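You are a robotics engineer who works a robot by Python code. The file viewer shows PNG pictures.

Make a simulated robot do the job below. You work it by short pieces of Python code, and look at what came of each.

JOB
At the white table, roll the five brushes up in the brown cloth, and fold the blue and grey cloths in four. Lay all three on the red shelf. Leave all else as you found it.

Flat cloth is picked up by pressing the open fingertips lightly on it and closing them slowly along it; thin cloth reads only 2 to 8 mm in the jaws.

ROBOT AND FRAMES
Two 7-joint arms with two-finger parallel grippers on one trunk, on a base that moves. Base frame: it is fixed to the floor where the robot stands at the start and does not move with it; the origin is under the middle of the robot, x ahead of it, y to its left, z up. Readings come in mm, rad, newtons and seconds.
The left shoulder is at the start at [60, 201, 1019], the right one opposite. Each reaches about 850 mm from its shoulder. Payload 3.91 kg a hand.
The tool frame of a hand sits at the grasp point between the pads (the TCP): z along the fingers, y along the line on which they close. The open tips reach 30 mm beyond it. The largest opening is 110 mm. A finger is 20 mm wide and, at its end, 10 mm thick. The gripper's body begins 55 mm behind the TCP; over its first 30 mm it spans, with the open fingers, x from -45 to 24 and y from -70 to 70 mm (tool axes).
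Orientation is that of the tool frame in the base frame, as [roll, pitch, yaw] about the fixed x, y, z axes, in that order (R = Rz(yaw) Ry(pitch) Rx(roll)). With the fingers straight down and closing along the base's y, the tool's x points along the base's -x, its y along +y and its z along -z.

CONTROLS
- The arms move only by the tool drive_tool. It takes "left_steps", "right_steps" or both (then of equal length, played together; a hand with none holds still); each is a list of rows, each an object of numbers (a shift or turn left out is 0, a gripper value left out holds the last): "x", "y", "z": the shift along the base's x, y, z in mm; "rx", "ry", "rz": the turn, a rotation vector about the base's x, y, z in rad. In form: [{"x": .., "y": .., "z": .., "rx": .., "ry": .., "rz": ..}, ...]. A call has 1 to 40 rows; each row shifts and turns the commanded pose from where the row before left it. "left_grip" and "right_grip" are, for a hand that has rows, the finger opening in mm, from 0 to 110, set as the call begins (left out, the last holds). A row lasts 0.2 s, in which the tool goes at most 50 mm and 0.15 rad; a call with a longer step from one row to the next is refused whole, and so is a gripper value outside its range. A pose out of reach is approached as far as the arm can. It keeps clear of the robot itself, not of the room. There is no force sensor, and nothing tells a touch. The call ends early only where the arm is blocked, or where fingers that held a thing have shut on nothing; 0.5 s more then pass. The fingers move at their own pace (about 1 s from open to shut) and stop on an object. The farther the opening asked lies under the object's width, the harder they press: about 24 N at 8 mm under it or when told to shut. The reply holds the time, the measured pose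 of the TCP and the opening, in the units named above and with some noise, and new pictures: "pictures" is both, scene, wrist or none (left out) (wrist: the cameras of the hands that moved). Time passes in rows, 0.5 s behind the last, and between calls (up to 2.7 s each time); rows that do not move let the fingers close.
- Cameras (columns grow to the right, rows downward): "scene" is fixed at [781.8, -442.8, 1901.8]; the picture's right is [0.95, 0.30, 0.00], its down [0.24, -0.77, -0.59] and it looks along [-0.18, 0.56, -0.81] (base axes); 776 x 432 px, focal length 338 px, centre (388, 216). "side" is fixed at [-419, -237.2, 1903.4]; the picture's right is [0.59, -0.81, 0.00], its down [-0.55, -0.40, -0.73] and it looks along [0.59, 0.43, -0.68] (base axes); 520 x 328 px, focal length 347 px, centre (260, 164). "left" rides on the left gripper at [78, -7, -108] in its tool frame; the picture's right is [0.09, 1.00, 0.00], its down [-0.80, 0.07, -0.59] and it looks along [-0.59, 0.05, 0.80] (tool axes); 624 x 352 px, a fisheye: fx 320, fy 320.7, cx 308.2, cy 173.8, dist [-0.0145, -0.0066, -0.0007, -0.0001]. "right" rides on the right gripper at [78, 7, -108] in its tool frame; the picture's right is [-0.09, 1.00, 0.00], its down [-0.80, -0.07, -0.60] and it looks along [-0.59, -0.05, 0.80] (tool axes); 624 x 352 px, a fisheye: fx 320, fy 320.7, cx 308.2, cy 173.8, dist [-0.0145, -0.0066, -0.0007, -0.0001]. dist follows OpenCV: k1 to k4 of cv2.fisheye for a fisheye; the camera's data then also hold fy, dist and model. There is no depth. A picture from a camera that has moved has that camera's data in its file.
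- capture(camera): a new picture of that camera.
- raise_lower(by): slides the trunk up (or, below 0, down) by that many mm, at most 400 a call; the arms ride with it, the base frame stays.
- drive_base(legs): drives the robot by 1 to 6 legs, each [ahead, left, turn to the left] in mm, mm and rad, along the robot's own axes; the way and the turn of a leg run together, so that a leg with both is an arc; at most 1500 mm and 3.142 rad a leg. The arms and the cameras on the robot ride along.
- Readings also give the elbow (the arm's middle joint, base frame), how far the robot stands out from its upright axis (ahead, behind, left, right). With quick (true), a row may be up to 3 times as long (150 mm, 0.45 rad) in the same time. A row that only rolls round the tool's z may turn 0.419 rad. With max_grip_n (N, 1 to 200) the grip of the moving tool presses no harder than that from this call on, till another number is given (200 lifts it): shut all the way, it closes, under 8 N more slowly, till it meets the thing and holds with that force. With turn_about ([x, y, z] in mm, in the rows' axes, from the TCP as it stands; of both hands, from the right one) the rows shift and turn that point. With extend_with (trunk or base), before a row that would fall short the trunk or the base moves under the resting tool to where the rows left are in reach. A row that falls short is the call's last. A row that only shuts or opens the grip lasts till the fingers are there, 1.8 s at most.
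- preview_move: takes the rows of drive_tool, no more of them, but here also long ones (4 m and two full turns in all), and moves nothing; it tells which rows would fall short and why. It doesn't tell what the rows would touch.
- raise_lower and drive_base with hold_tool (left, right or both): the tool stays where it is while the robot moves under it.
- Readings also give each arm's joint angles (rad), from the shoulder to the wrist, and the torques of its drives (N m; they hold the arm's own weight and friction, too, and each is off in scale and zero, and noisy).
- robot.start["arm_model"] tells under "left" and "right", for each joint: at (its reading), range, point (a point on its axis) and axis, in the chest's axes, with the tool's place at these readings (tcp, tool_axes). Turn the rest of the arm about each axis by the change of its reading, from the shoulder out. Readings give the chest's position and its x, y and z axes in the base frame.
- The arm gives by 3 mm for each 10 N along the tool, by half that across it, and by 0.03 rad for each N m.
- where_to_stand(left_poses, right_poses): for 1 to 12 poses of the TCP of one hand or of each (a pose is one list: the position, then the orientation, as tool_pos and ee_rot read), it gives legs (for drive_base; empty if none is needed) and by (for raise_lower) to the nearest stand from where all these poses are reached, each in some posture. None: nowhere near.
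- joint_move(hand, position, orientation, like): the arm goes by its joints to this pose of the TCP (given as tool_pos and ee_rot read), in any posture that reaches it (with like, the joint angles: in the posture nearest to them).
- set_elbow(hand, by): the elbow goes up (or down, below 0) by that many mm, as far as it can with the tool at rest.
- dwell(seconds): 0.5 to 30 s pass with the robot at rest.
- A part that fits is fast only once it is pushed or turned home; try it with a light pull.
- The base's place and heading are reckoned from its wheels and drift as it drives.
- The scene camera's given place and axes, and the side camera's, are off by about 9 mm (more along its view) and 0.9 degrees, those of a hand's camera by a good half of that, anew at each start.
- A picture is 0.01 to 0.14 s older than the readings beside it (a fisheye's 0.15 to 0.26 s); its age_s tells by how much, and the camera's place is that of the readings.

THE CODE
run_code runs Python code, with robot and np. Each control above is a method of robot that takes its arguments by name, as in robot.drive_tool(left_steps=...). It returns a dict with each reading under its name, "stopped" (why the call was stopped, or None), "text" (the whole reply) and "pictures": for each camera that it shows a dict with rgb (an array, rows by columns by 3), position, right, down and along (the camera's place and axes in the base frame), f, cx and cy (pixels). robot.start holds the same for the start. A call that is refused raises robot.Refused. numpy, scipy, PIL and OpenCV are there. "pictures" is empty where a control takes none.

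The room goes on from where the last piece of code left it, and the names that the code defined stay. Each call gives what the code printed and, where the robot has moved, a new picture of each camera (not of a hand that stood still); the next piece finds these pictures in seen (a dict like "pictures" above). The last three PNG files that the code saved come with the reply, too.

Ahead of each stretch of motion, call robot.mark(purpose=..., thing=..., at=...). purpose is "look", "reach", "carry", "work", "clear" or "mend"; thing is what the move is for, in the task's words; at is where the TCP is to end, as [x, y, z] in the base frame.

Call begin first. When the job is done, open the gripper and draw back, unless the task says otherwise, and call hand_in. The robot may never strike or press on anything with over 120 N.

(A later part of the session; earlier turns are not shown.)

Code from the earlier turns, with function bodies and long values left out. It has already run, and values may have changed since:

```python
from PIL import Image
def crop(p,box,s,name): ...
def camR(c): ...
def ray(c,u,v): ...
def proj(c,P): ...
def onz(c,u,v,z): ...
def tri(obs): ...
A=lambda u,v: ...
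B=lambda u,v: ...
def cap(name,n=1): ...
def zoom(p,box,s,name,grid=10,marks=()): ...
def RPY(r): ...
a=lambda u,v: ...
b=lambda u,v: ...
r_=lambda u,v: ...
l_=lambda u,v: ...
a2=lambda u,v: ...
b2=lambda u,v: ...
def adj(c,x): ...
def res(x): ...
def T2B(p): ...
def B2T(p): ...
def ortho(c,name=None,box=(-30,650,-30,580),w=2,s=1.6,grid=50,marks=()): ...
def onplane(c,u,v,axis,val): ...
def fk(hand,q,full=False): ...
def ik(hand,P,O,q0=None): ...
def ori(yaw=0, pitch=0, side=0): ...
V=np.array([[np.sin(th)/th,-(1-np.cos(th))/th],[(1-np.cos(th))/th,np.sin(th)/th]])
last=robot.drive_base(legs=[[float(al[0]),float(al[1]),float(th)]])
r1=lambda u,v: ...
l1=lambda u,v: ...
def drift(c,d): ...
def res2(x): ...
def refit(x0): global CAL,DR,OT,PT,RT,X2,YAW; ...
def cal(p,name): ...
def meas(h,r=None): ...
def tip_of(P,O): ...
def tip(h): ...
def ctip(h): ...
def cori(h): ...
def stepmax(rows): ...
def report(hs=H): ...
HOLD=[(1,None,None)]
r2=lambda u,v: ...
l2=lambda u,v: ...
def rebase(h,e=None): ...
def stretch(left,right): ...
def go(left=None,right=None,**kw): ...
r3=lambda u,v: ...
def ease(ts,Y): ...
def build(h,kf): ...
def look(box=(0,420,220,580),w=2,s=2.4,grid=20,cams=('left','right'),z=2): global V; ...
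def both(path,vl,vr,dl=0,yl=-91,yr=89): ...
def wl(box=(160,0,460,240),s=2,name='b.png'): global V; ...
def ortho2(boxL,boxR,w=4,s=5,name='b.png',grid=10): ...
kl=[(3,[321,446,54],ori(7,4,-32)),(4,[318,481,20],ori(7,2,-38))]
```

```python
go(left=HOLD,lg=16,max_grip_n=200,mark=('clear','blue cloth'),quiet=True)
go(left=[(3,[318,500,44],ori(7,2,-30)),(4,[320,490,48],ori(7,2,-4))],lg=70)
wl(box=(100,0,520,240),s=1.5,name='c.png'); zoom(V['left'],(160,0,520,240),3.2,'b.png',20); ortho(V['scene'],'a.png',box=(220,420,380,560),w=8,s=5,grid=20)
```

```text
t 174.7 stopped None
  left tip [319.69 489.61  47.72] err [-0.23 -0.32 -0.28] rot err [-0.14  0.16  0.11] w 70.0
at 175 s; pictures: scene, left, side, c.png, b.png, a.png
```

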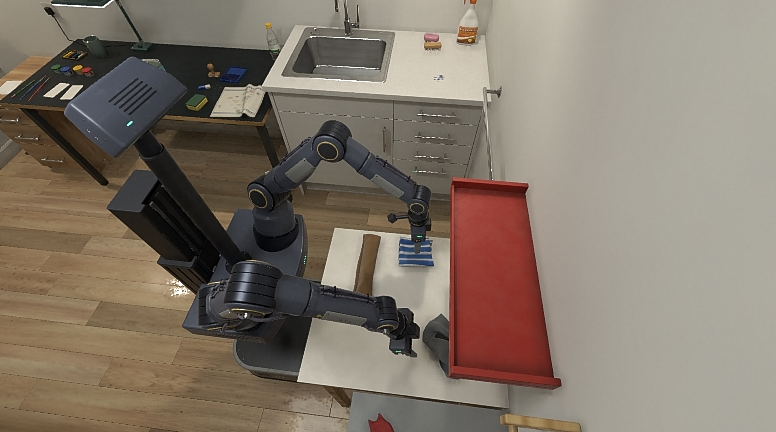

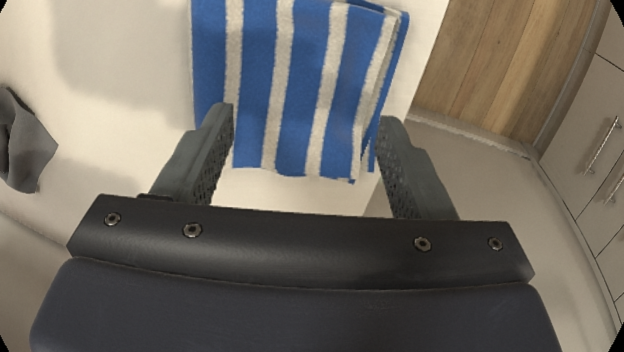

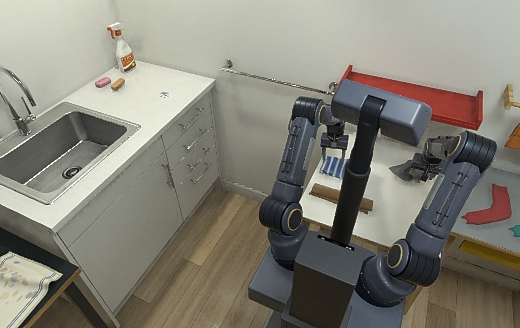

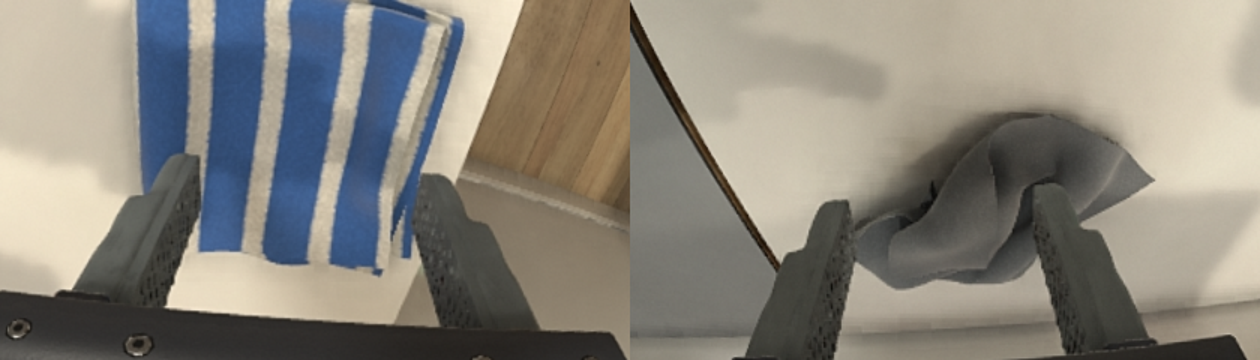

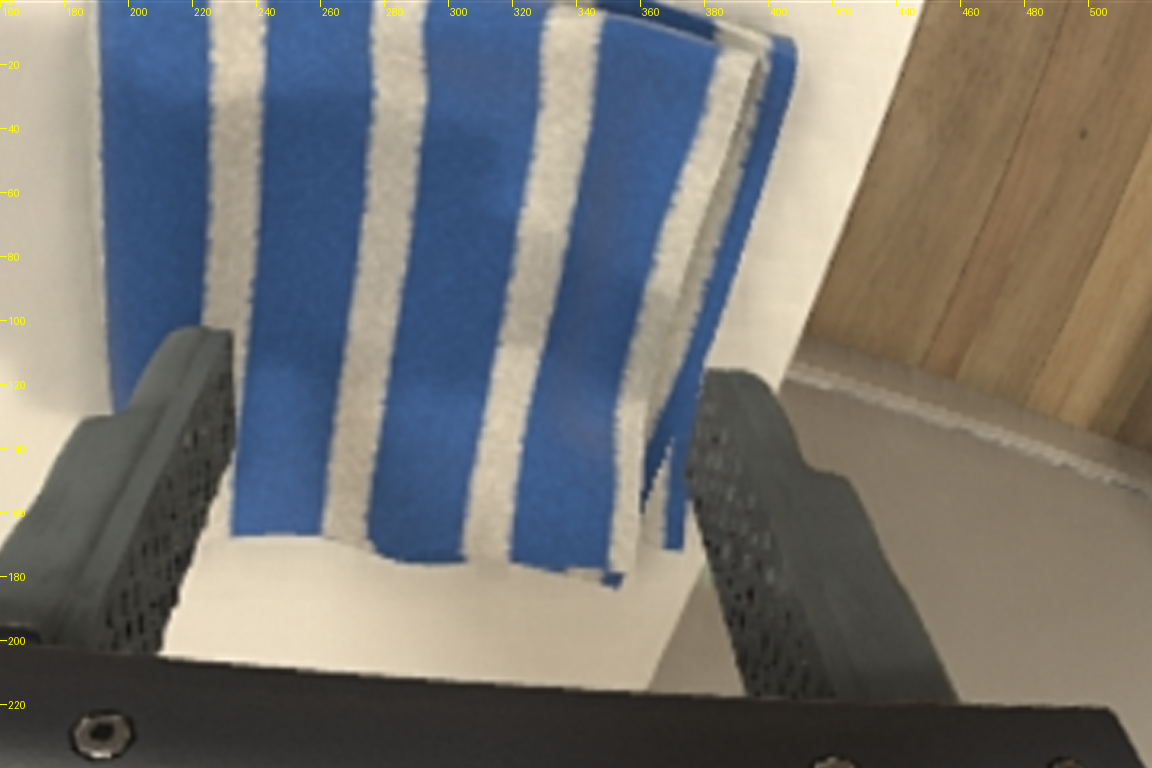

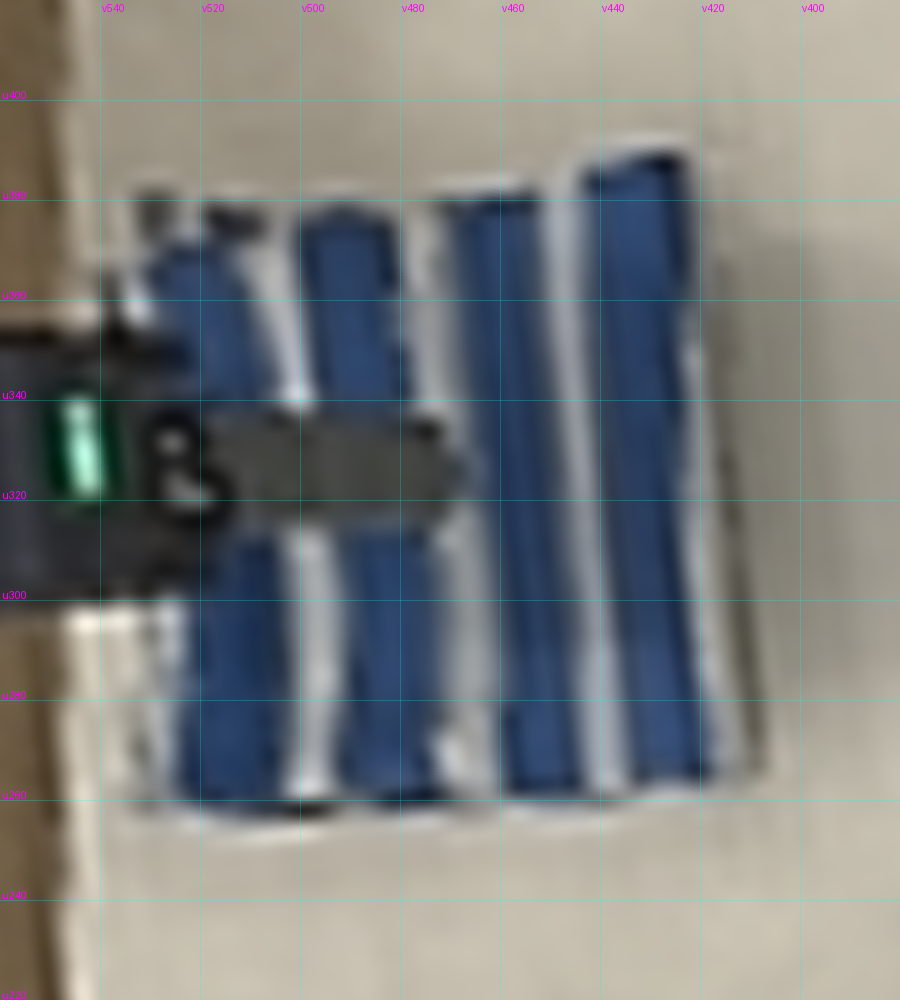

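```python
def boost(p,g=1.7):
    q=dict(p); q['rgb']=np.clip((p['rgb'].astype(float)-15)*g,0,255).astype(np.uint8); return q
G1={n:cal(cap(n,5),n) for n in ('right','side','scene','left')}
zoom(boost(G1['right']),(230,55,470,205),5,'a.png',10)
zoom(boost(G1['side'],1.3),(380,145,445,190),16,'b.png',5)
zoom(boost(G1['left']),(0,70,90,210),8,'c.png',10)
```

```text
at 175 s; pictures: a.png, b.png, c.png
```

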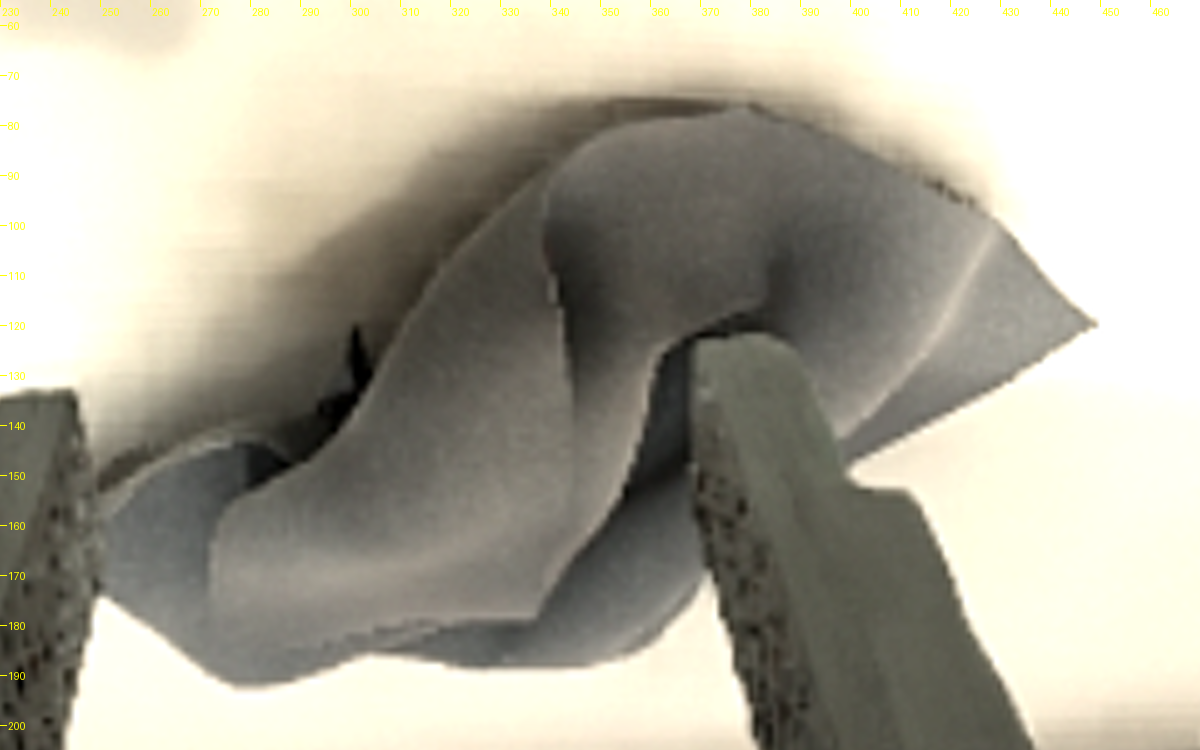

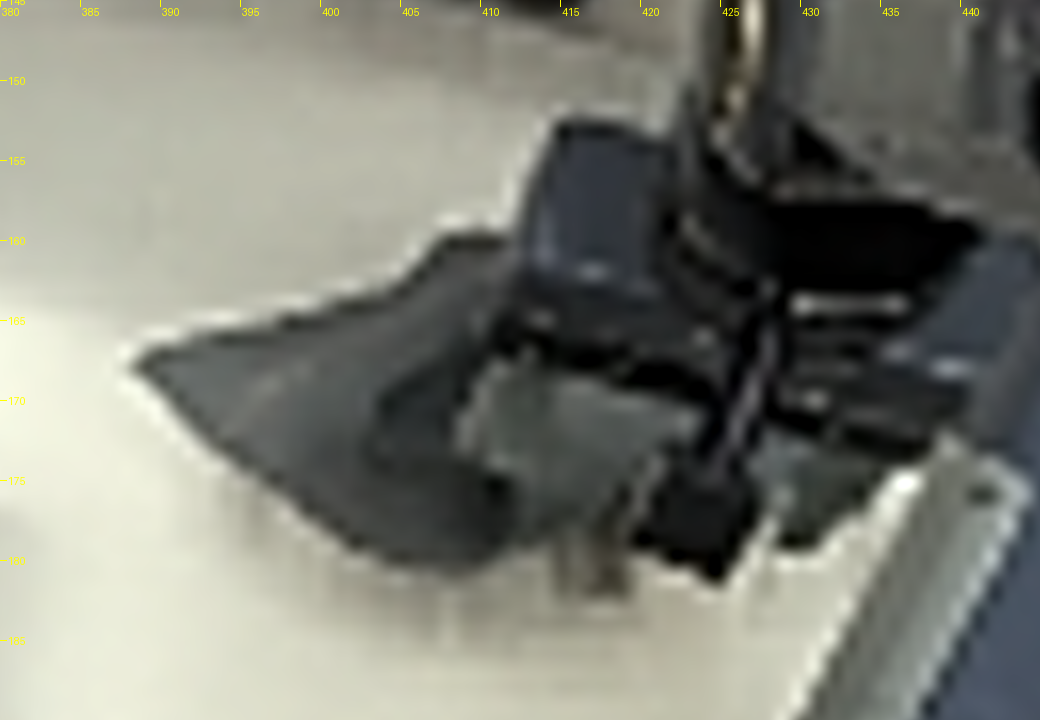

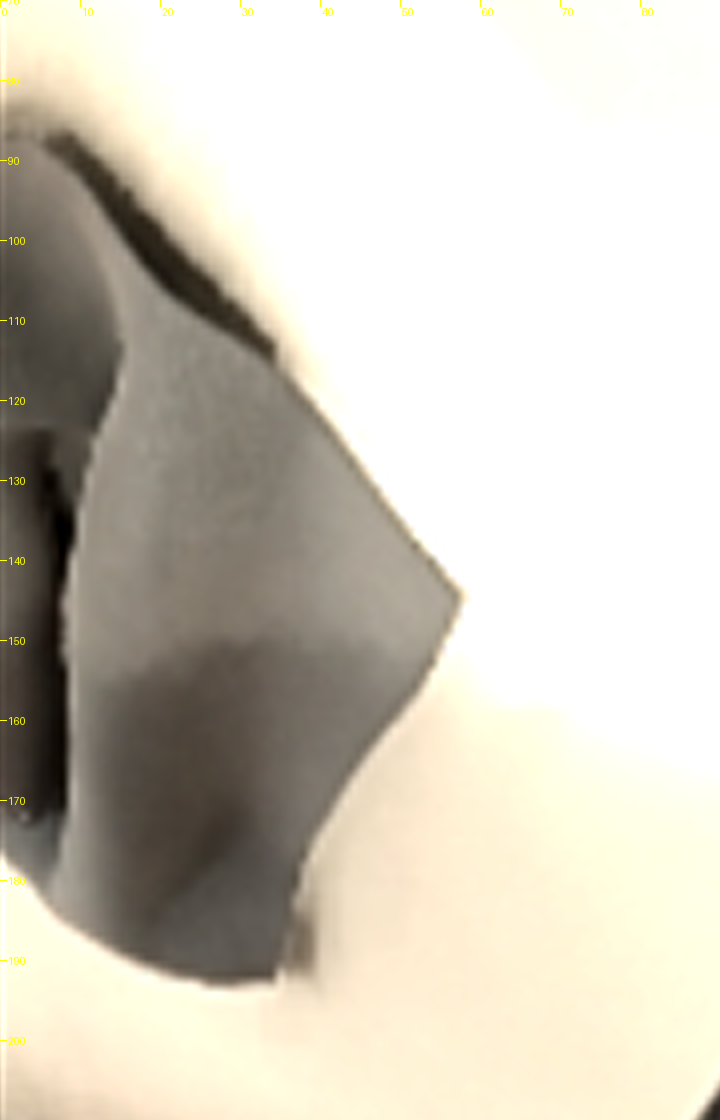

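```python
kl=[(4,[295,485,95],ori(-12,2,-14)),(7,[225,450,165],ori(-72,0,-48)),(4,[200,430,185],ori(-90,0,-60))]
kr=[(7,[380,220,52],ori(0,15)),(4,[411,227,23],ori(0,8)),(4,[419,227,0.8],ori(0,0.5))]
kl,kr=stretch(kl,kr)
go(kl,kr,preview=True)
```

```text
{'left': (np.float64(17.3), np.float64(0.13)), 'right': (np.float64(21.0), np.float64(0.043))} 18
every row is in reach
at 175 s; pictures: scene, side
```

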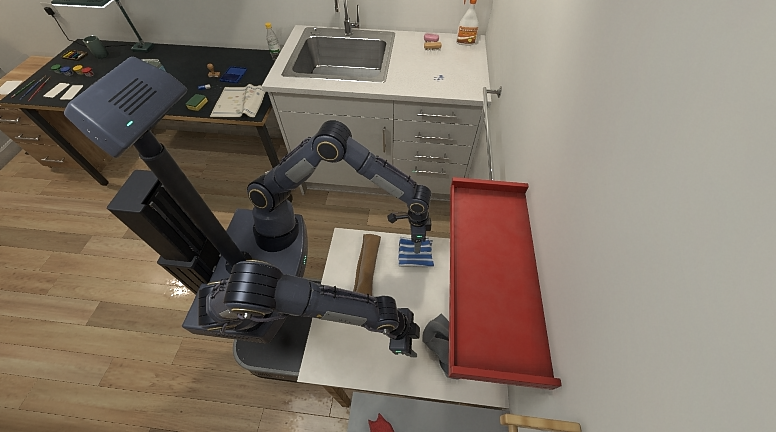

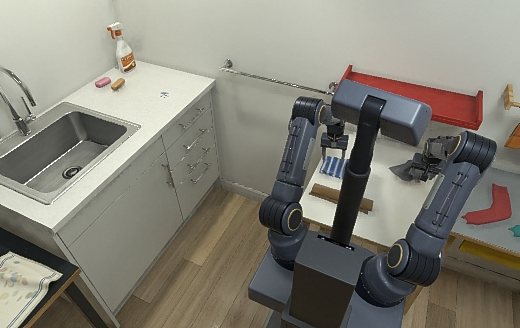

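```python
go(kl,kr,lg=50,rg=32,mark=('reach','corner of the grey cloth','right'))
wl(box=(100,0,520,240),s=1.5,name='c.png'); zoom(boost(V['right']),(160,20,440,240),4,'b.png',20)
print(last['right_joint torques'],last['right_joint angles'])
```

```text
t 178.7 stopped None
  left tip [200.01 430.53 184.17] err [ 0.07  0.56 -0.87] rot err [-0.1  -0.05 -0.16] w 50.1
  right tip [418.46 226.42   4.03] err [-0.58 -0.62  3.23] rot err [ 0.09 -0.07 -0.27] w 31.8
[-5.71, -14.36, 0.33, -4.2, 0.18, -0.12, -0.08] [-0.202, 1.302, -0.152, 0.625, -0.208, 1.269, 0.22]
at 179 s; pictures: scene, right, left, side, c.png, b.png
```

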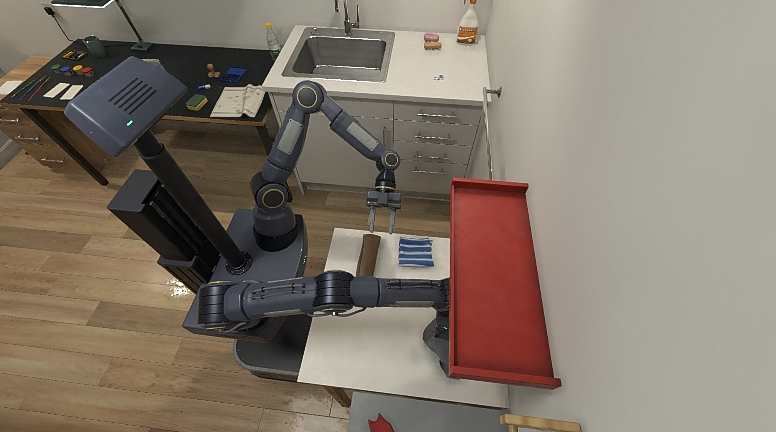

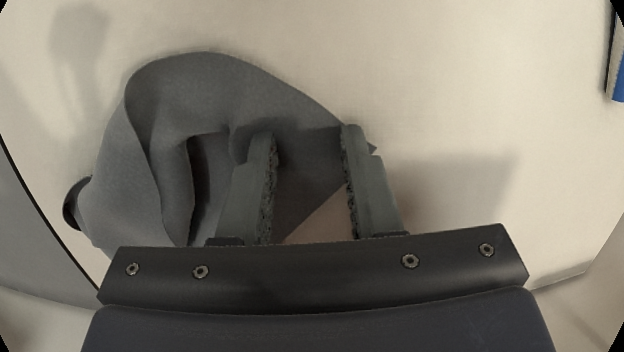

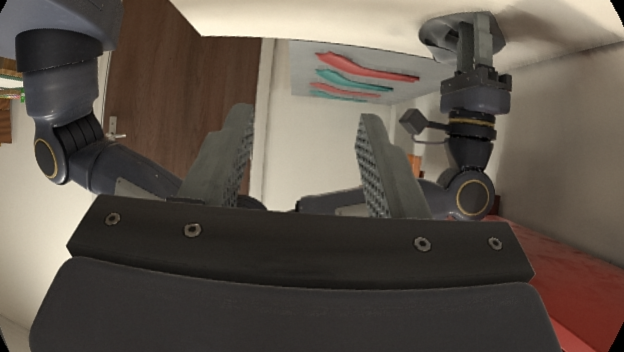

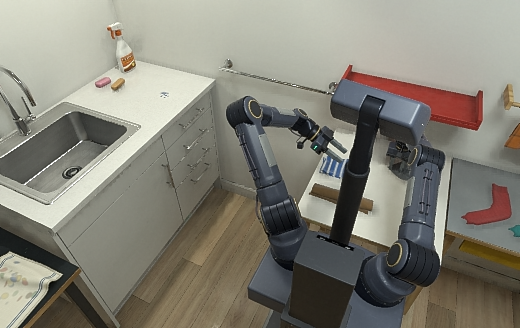

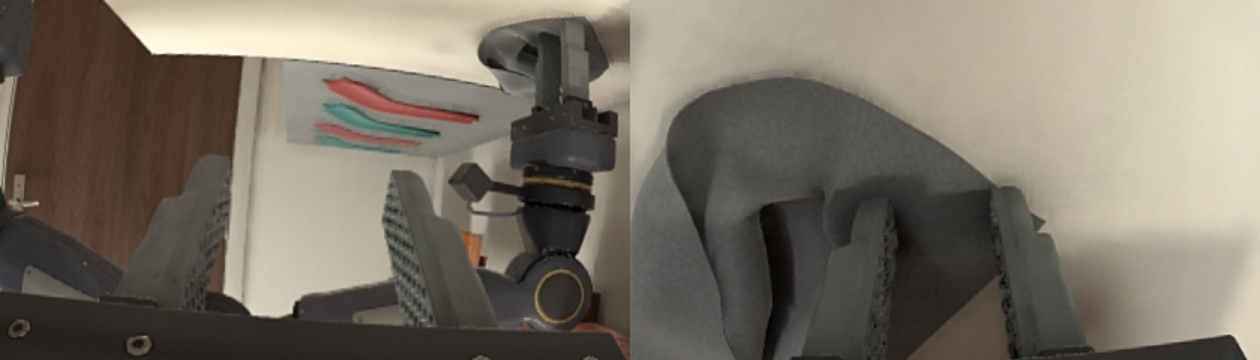

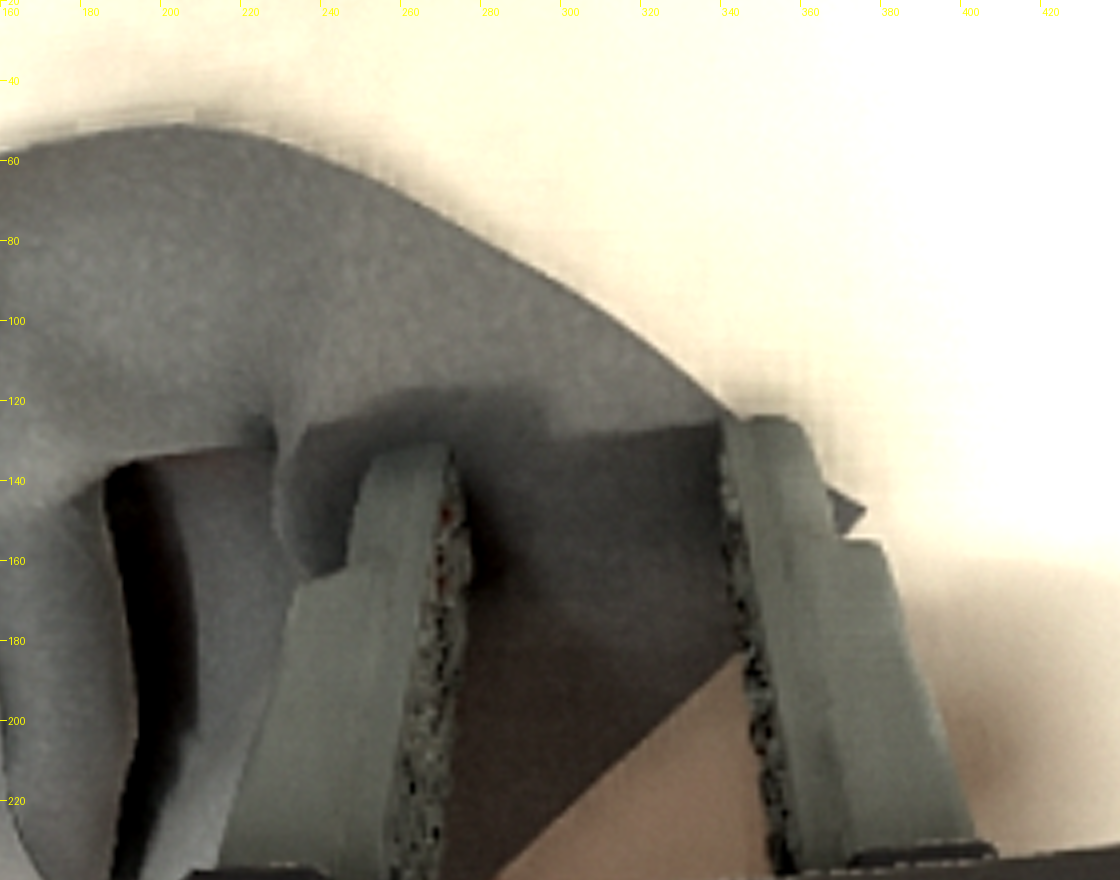

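```python
go(right=HOLD,rg=0,max_grip_n=20,mark=('work','grey cloth'))
kr=[(3,[392,224,16],ori(2,8)),(5,[305,195,95],ori(25,16)),(6,[235,160,270],ori(68,22)),(5,[215,150,385],ori(90,25))]
go(*stretch(None,kr),preview=True)
zoom(boost(cal(cap('right',2),'right')),(160,20,440,240),4,'b.png',20)
```

```text
t 180.3 stopped None
  right tip [419.31 227.41   3.93] err [0.36 0.52 3.13] rot err [-0.21  0.1  -0.16] w 2.1
{'right': (np.float64(35.0), np.float64(0.14))} 19
every row is in reach
at 180 s; pictures: scene, right, side, b.png
```

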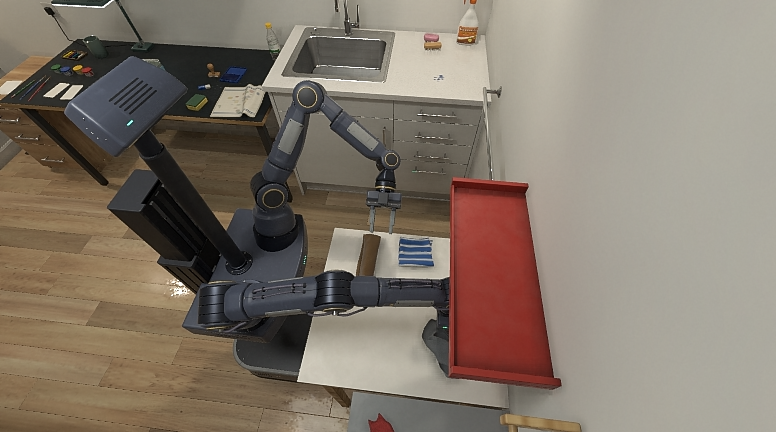

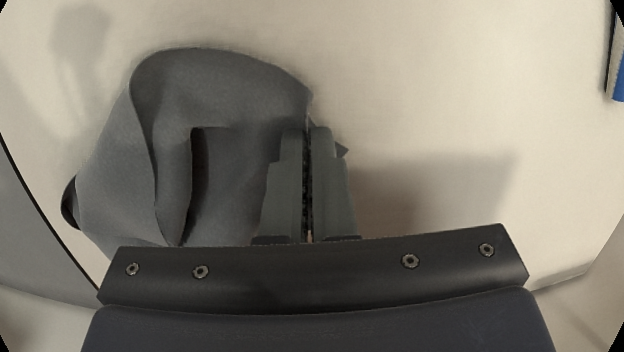

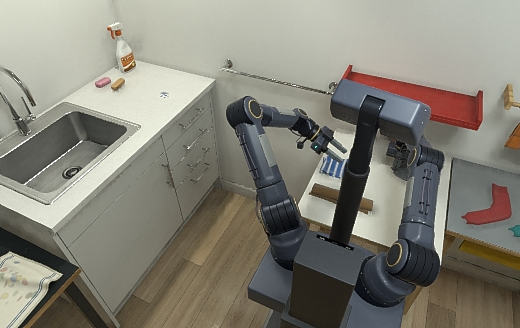

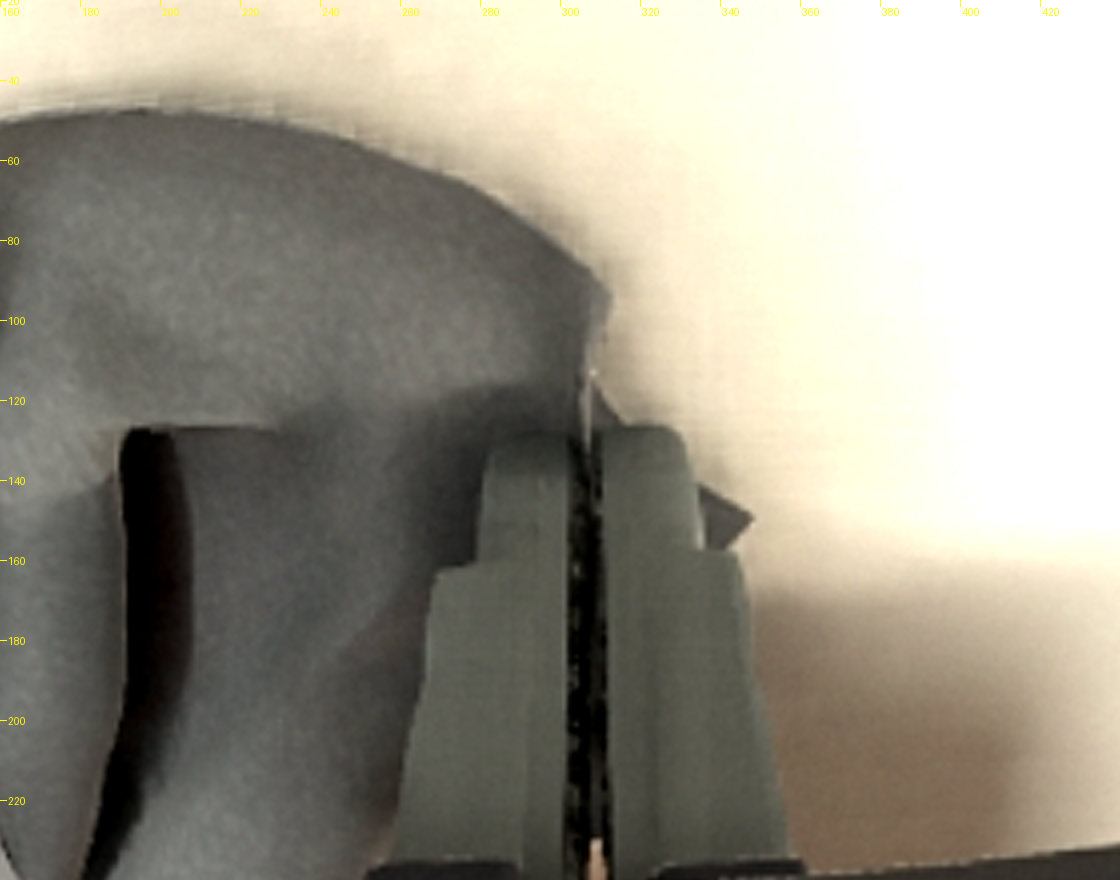

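```python
kr=[(3,[392,224,16],ori(2,8)),(5,[305,195,95],ori(25,16)),(6,[235,165,255],ori(68,22)),(6,[215,160,350],ori(90,25))]
go(right=kr,mark=('work','grey cloth'))
G={n:cal(cap(n,3),n) for n in ('left','scene','side','right')}
zoom(boost(G['left'],1.3),(160,0,460,230),4,'a.png',20); zoom(G['scene'],(320,230,470,400),6,'b.png',20); zoom(G['side'],(340,90,480,250),6,'c.png',20)
```

```text
t 184.8 stopped None
  right tip [215.4  159.72 350.44] err [ 0.4  -0.28  0.44] rot err [ 0.11 -0.02 -0.26] w 1.9
at 186 s; pictures: scene, right, side, a.png, b.png, c.png
```

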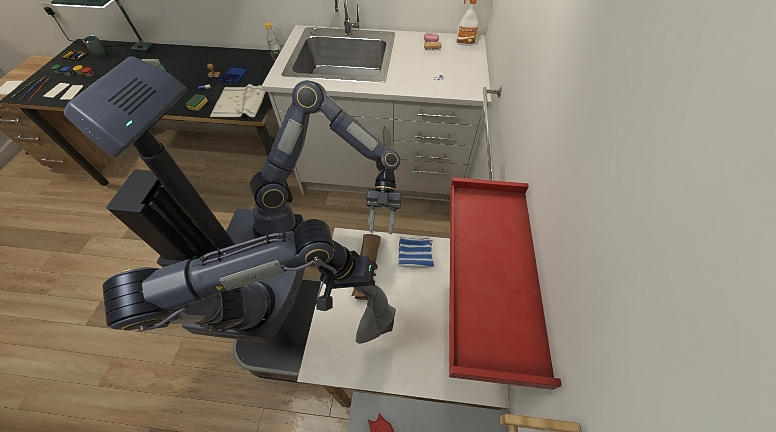

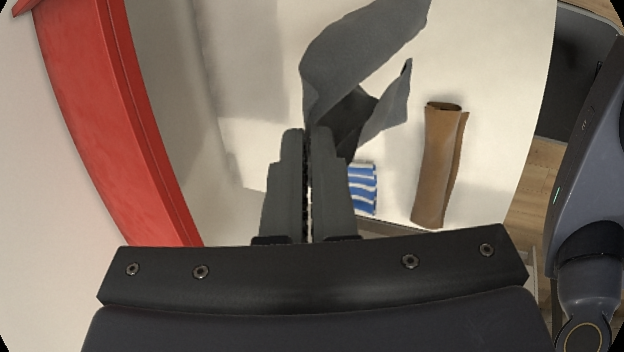

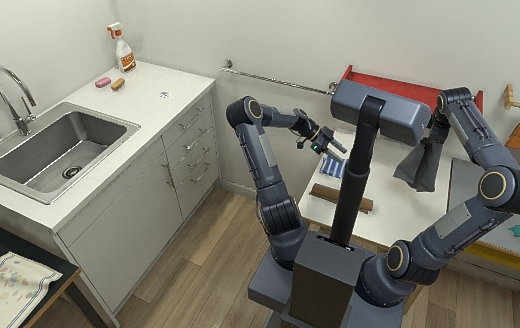

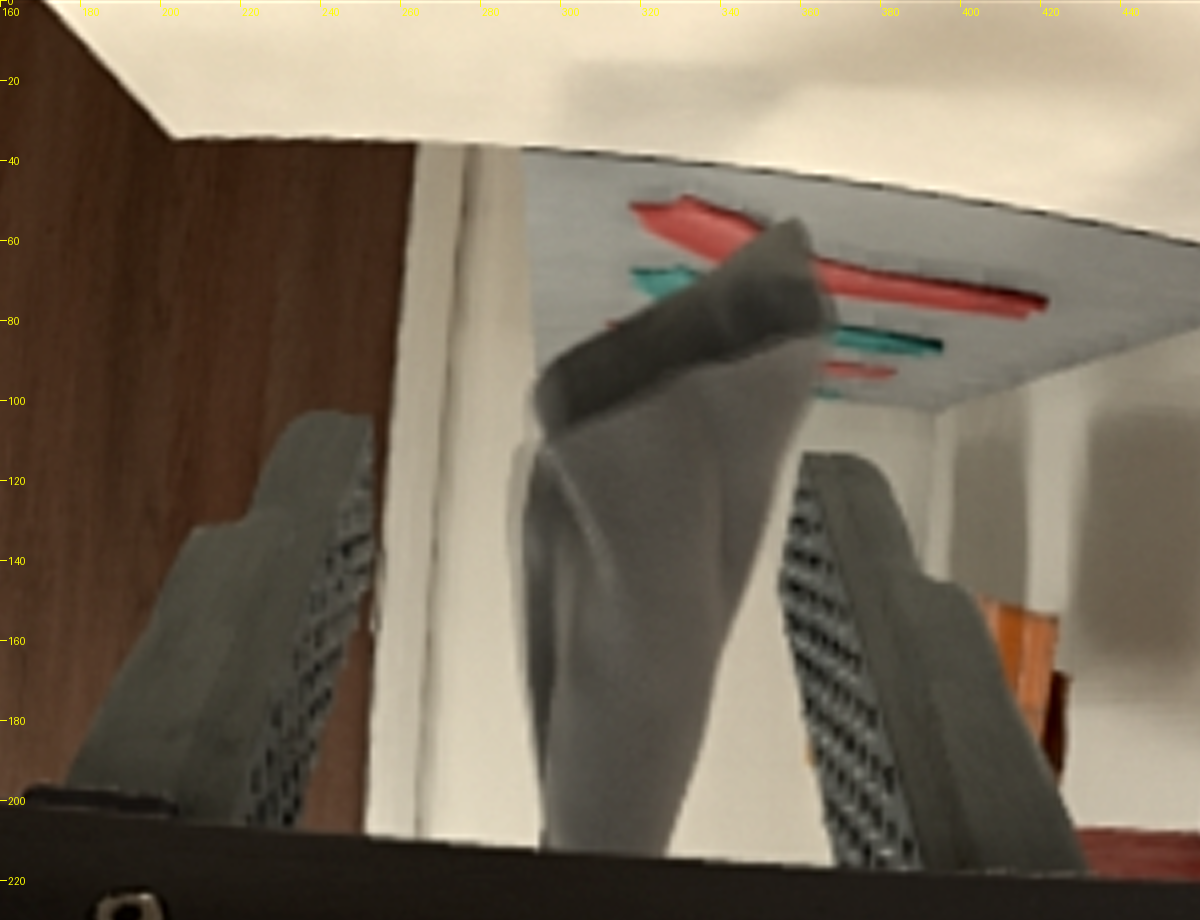

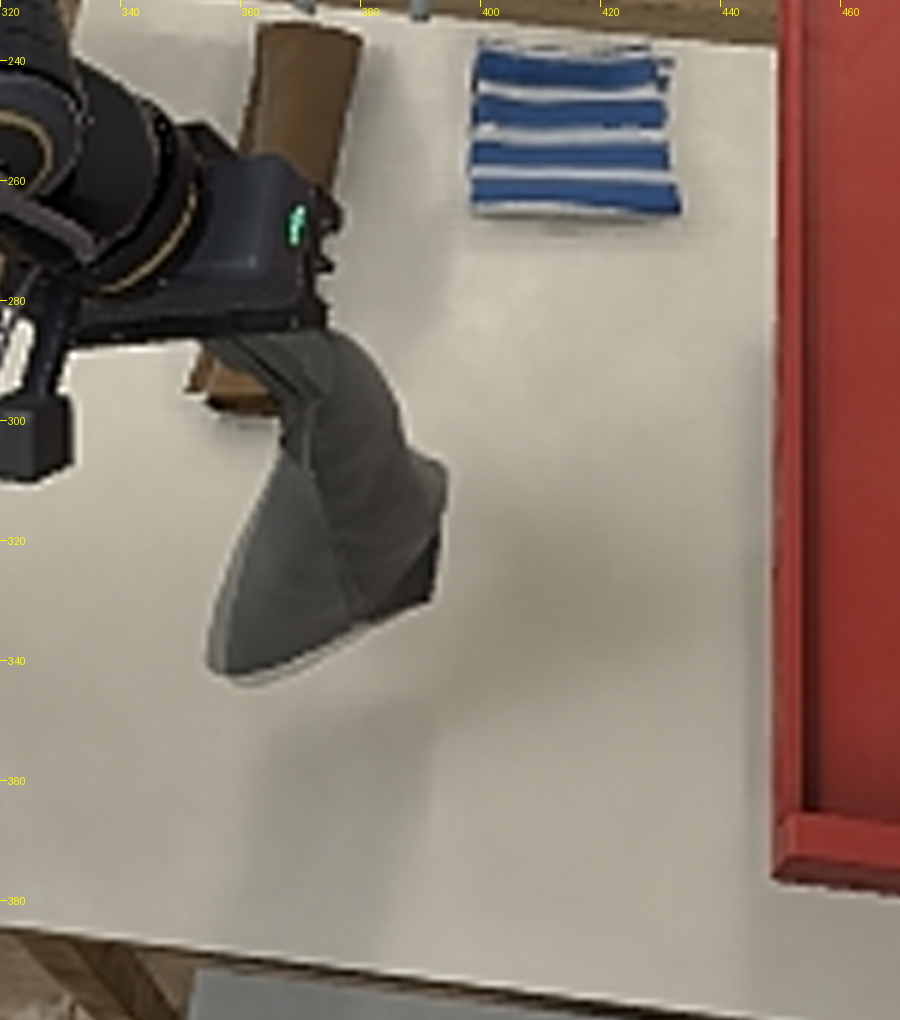

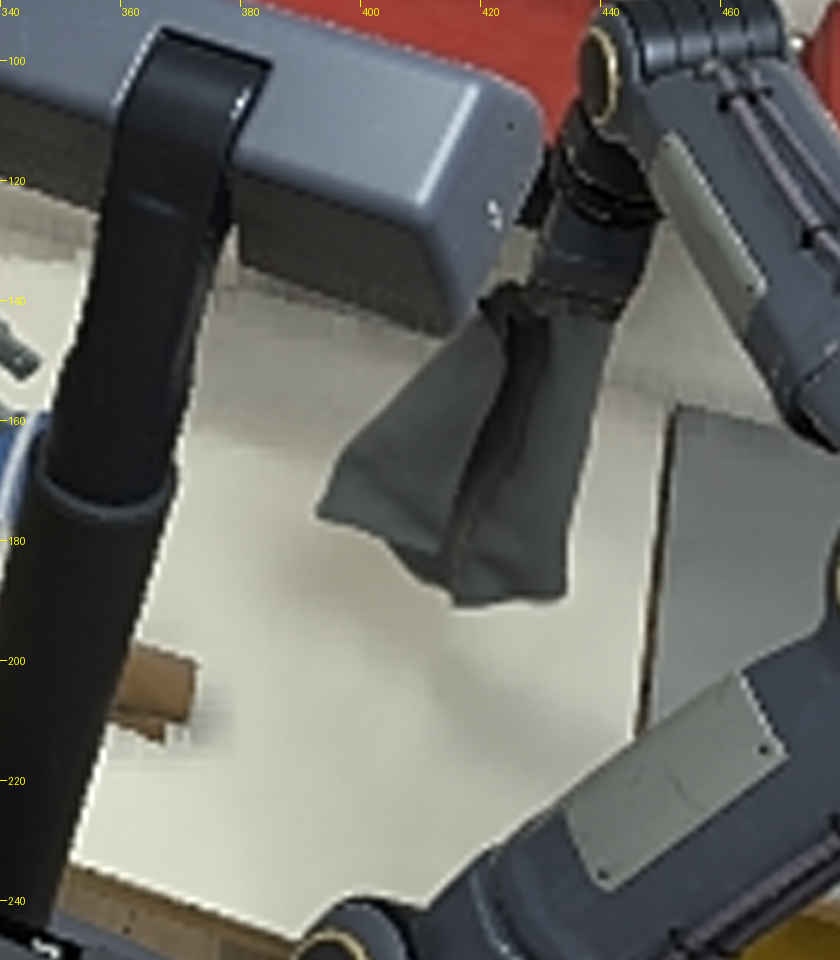

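```python
last=robot.dwell(seconds=1.5)
G={n:cal(cap(n,3),n) for n in ('left','scene','side','right')}
def tile(items,name):
    ims=[]
    for p,box,s in items:
        zoom(p,box,s,'tmp.jpg',20); ims.append(Image.open('tmp.jpg').copy())
    W=sum(i.width for i in ims); Hh=max(i.height for i in ims); o=Image.new('RGB',(W,Hh)); x=0
    for i in ims: o.paste(i,(x,0)); x+=i.width
    o.save(name)
zoom(boost(G['left'],1.5),(220,20,420,230),5,'a.png',20)
tile([(boost(G['scene'],1.4),(335,265,415,365),7.5),(boost(G['side'],1.5),(380,120,460,220),7.5)],'b.png')
zoom(boost(G['right'],1.5),(260,0,480,200),5,'c.png',20)
```

```text
at 190 s; pictures: scene, side, a.png, b.png, c.png
```

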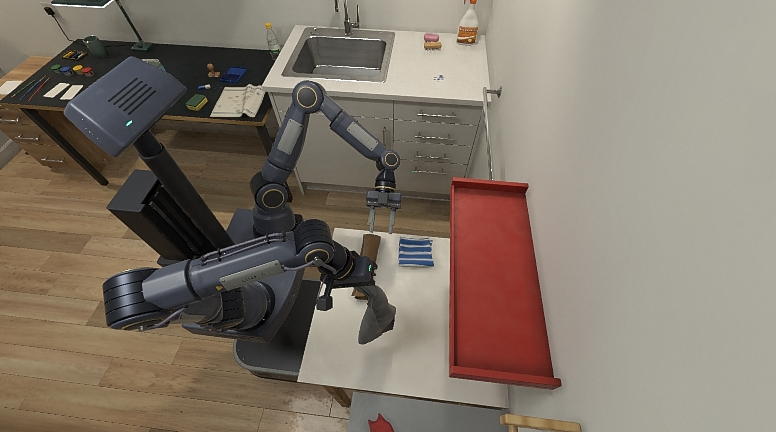

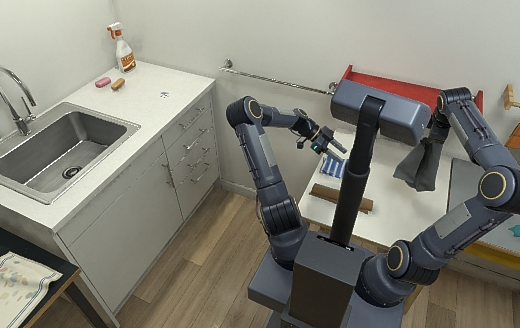

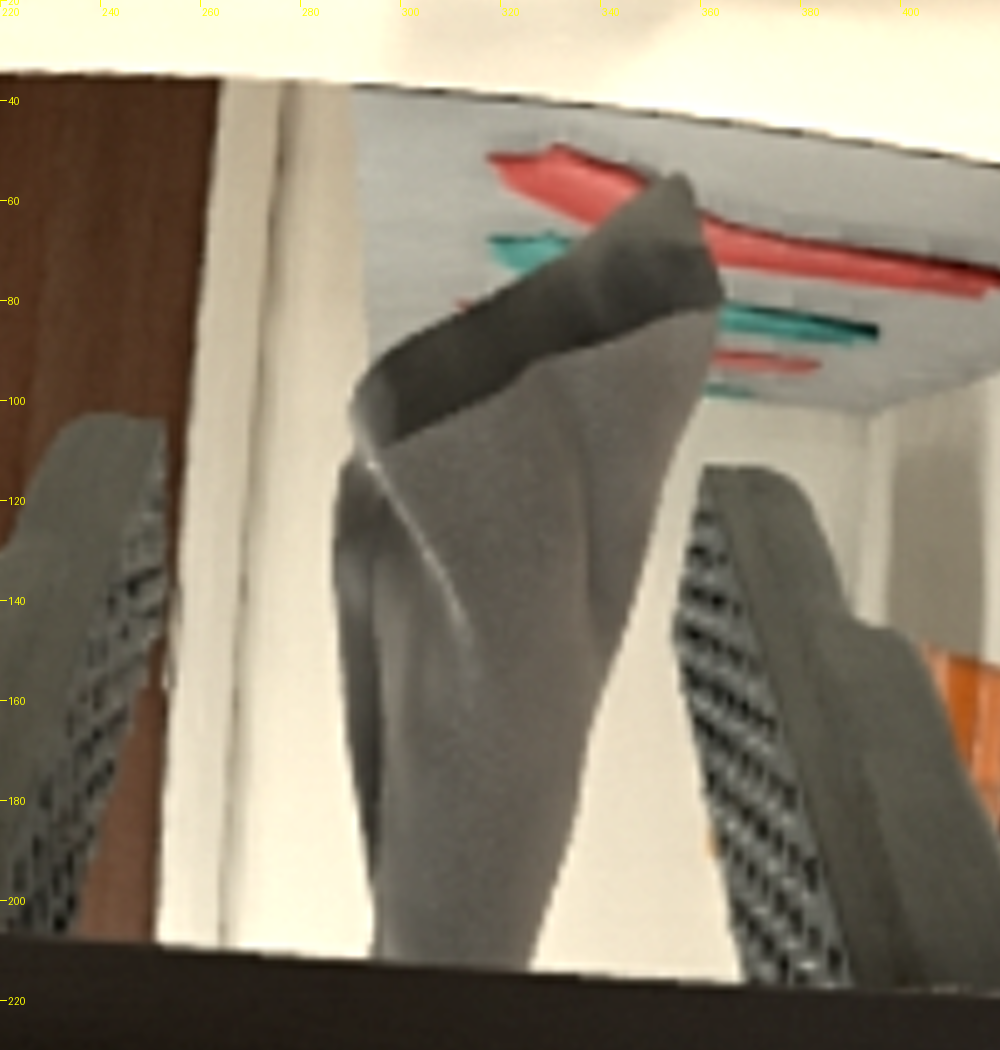

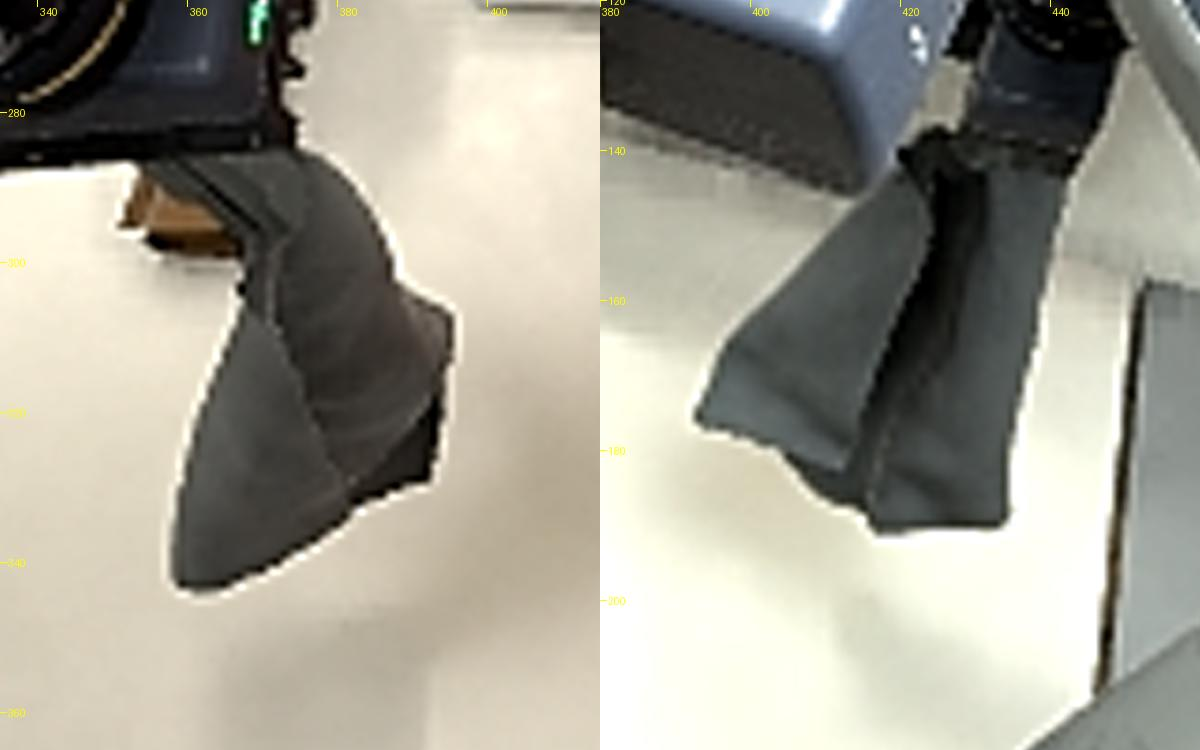

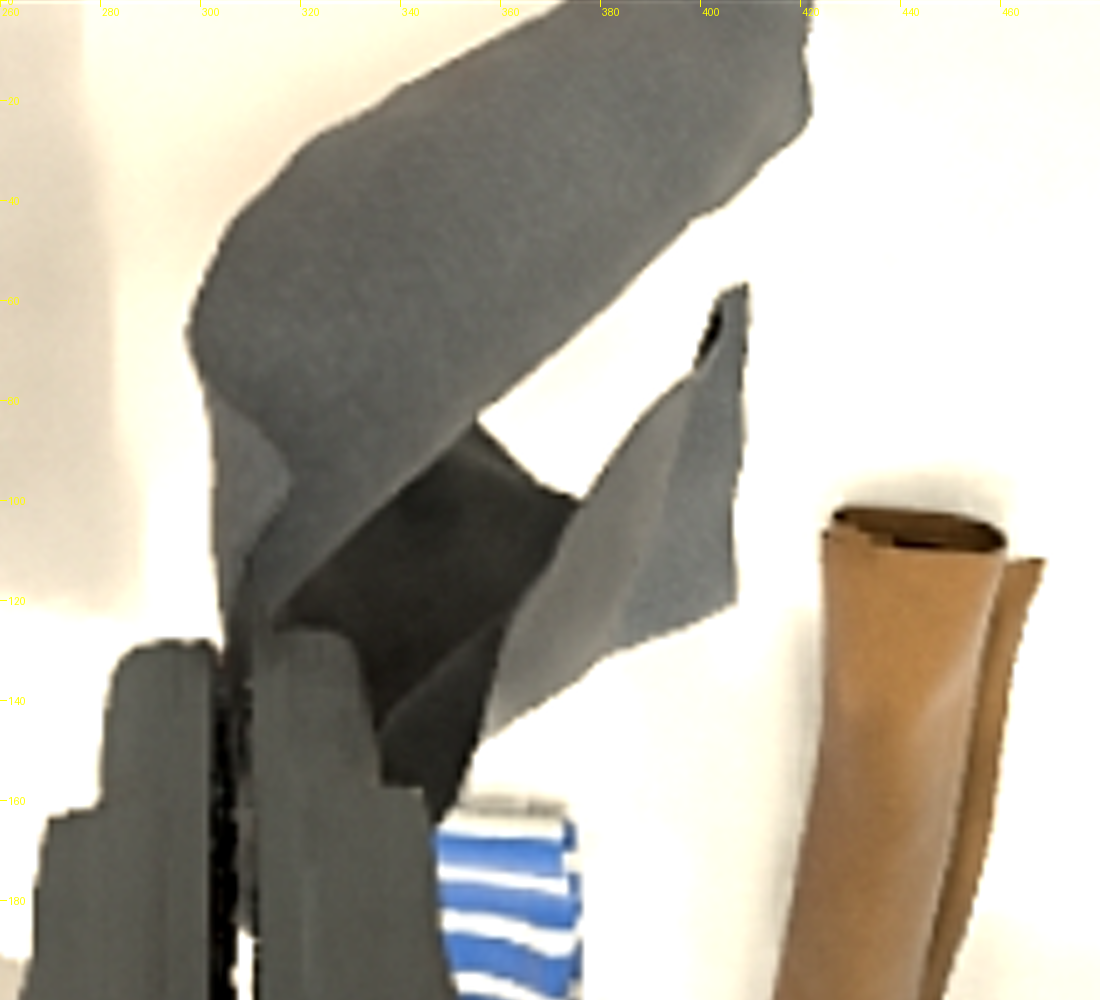

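```python
G={n:cal(cap(n,1),n) for n in ('left','scene','side','right')}
zoom(boost(G['left'],1.6),(260,30,400,220),6,'a.png',10)
tile([(boost(G['scene'],1.4),(335,265,415,365),7.5),(boost(G['side'],1.5),(380,120,460,220),7.5)],'b.png')
zoom(boost(G['right'],1.6),(260,0,480,200),5,'c.png',20)
def T3(*ob):
    P,e=tri([(G[n],u,v) for n,u,v in ob]); print(ob,B2T(P),e); return B2T(P)
T3(('left',355,55),('scene',392.5,329.5)); T3(('left',363,79),('scene',395,307),('side',392.5,176))
T3(('left',293,110),('side',413,183)); T3(('left',293,110),('right',407,120)); T3(('right',409,57),('side',416,190));T3(('right',409,57),('side',413,183));T3(('scene',359,343),('side',434,189))
```

```text
(('left', 355, 55), ('scene', 392.5, 329.5)) [266.18 161.85  70.22] [1.4, 1.4]
(('left', 363, 79), ('scene', 395, 307), ('side', 392.5, 176)) [265.   226.   108.19] [8.0, 7.7, 10.5]
(('left', 293, 110), ('side', 413, 183)) [189.55 162.32 156.47] [3.5, 3.5]
(('left', 293, 110), ('right', 407, 120)) [189.77 234.3  160.29] [1.0, 1.0]
(('right', 409, 57), ('side', 416, 190)) [188.6  156.12 141.63] [13.7, 13.7]
(('right', 409, 57), ('side', 413, 183)) [191.73 163.03 159.93] [1.0, 1.0]
(('scene', 359, 343), ('side', 434, 189)) [183.86  89.12 165.88] [1.5, 1.5]
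at 190 s; pictures: a.png, b.png, c.png
```

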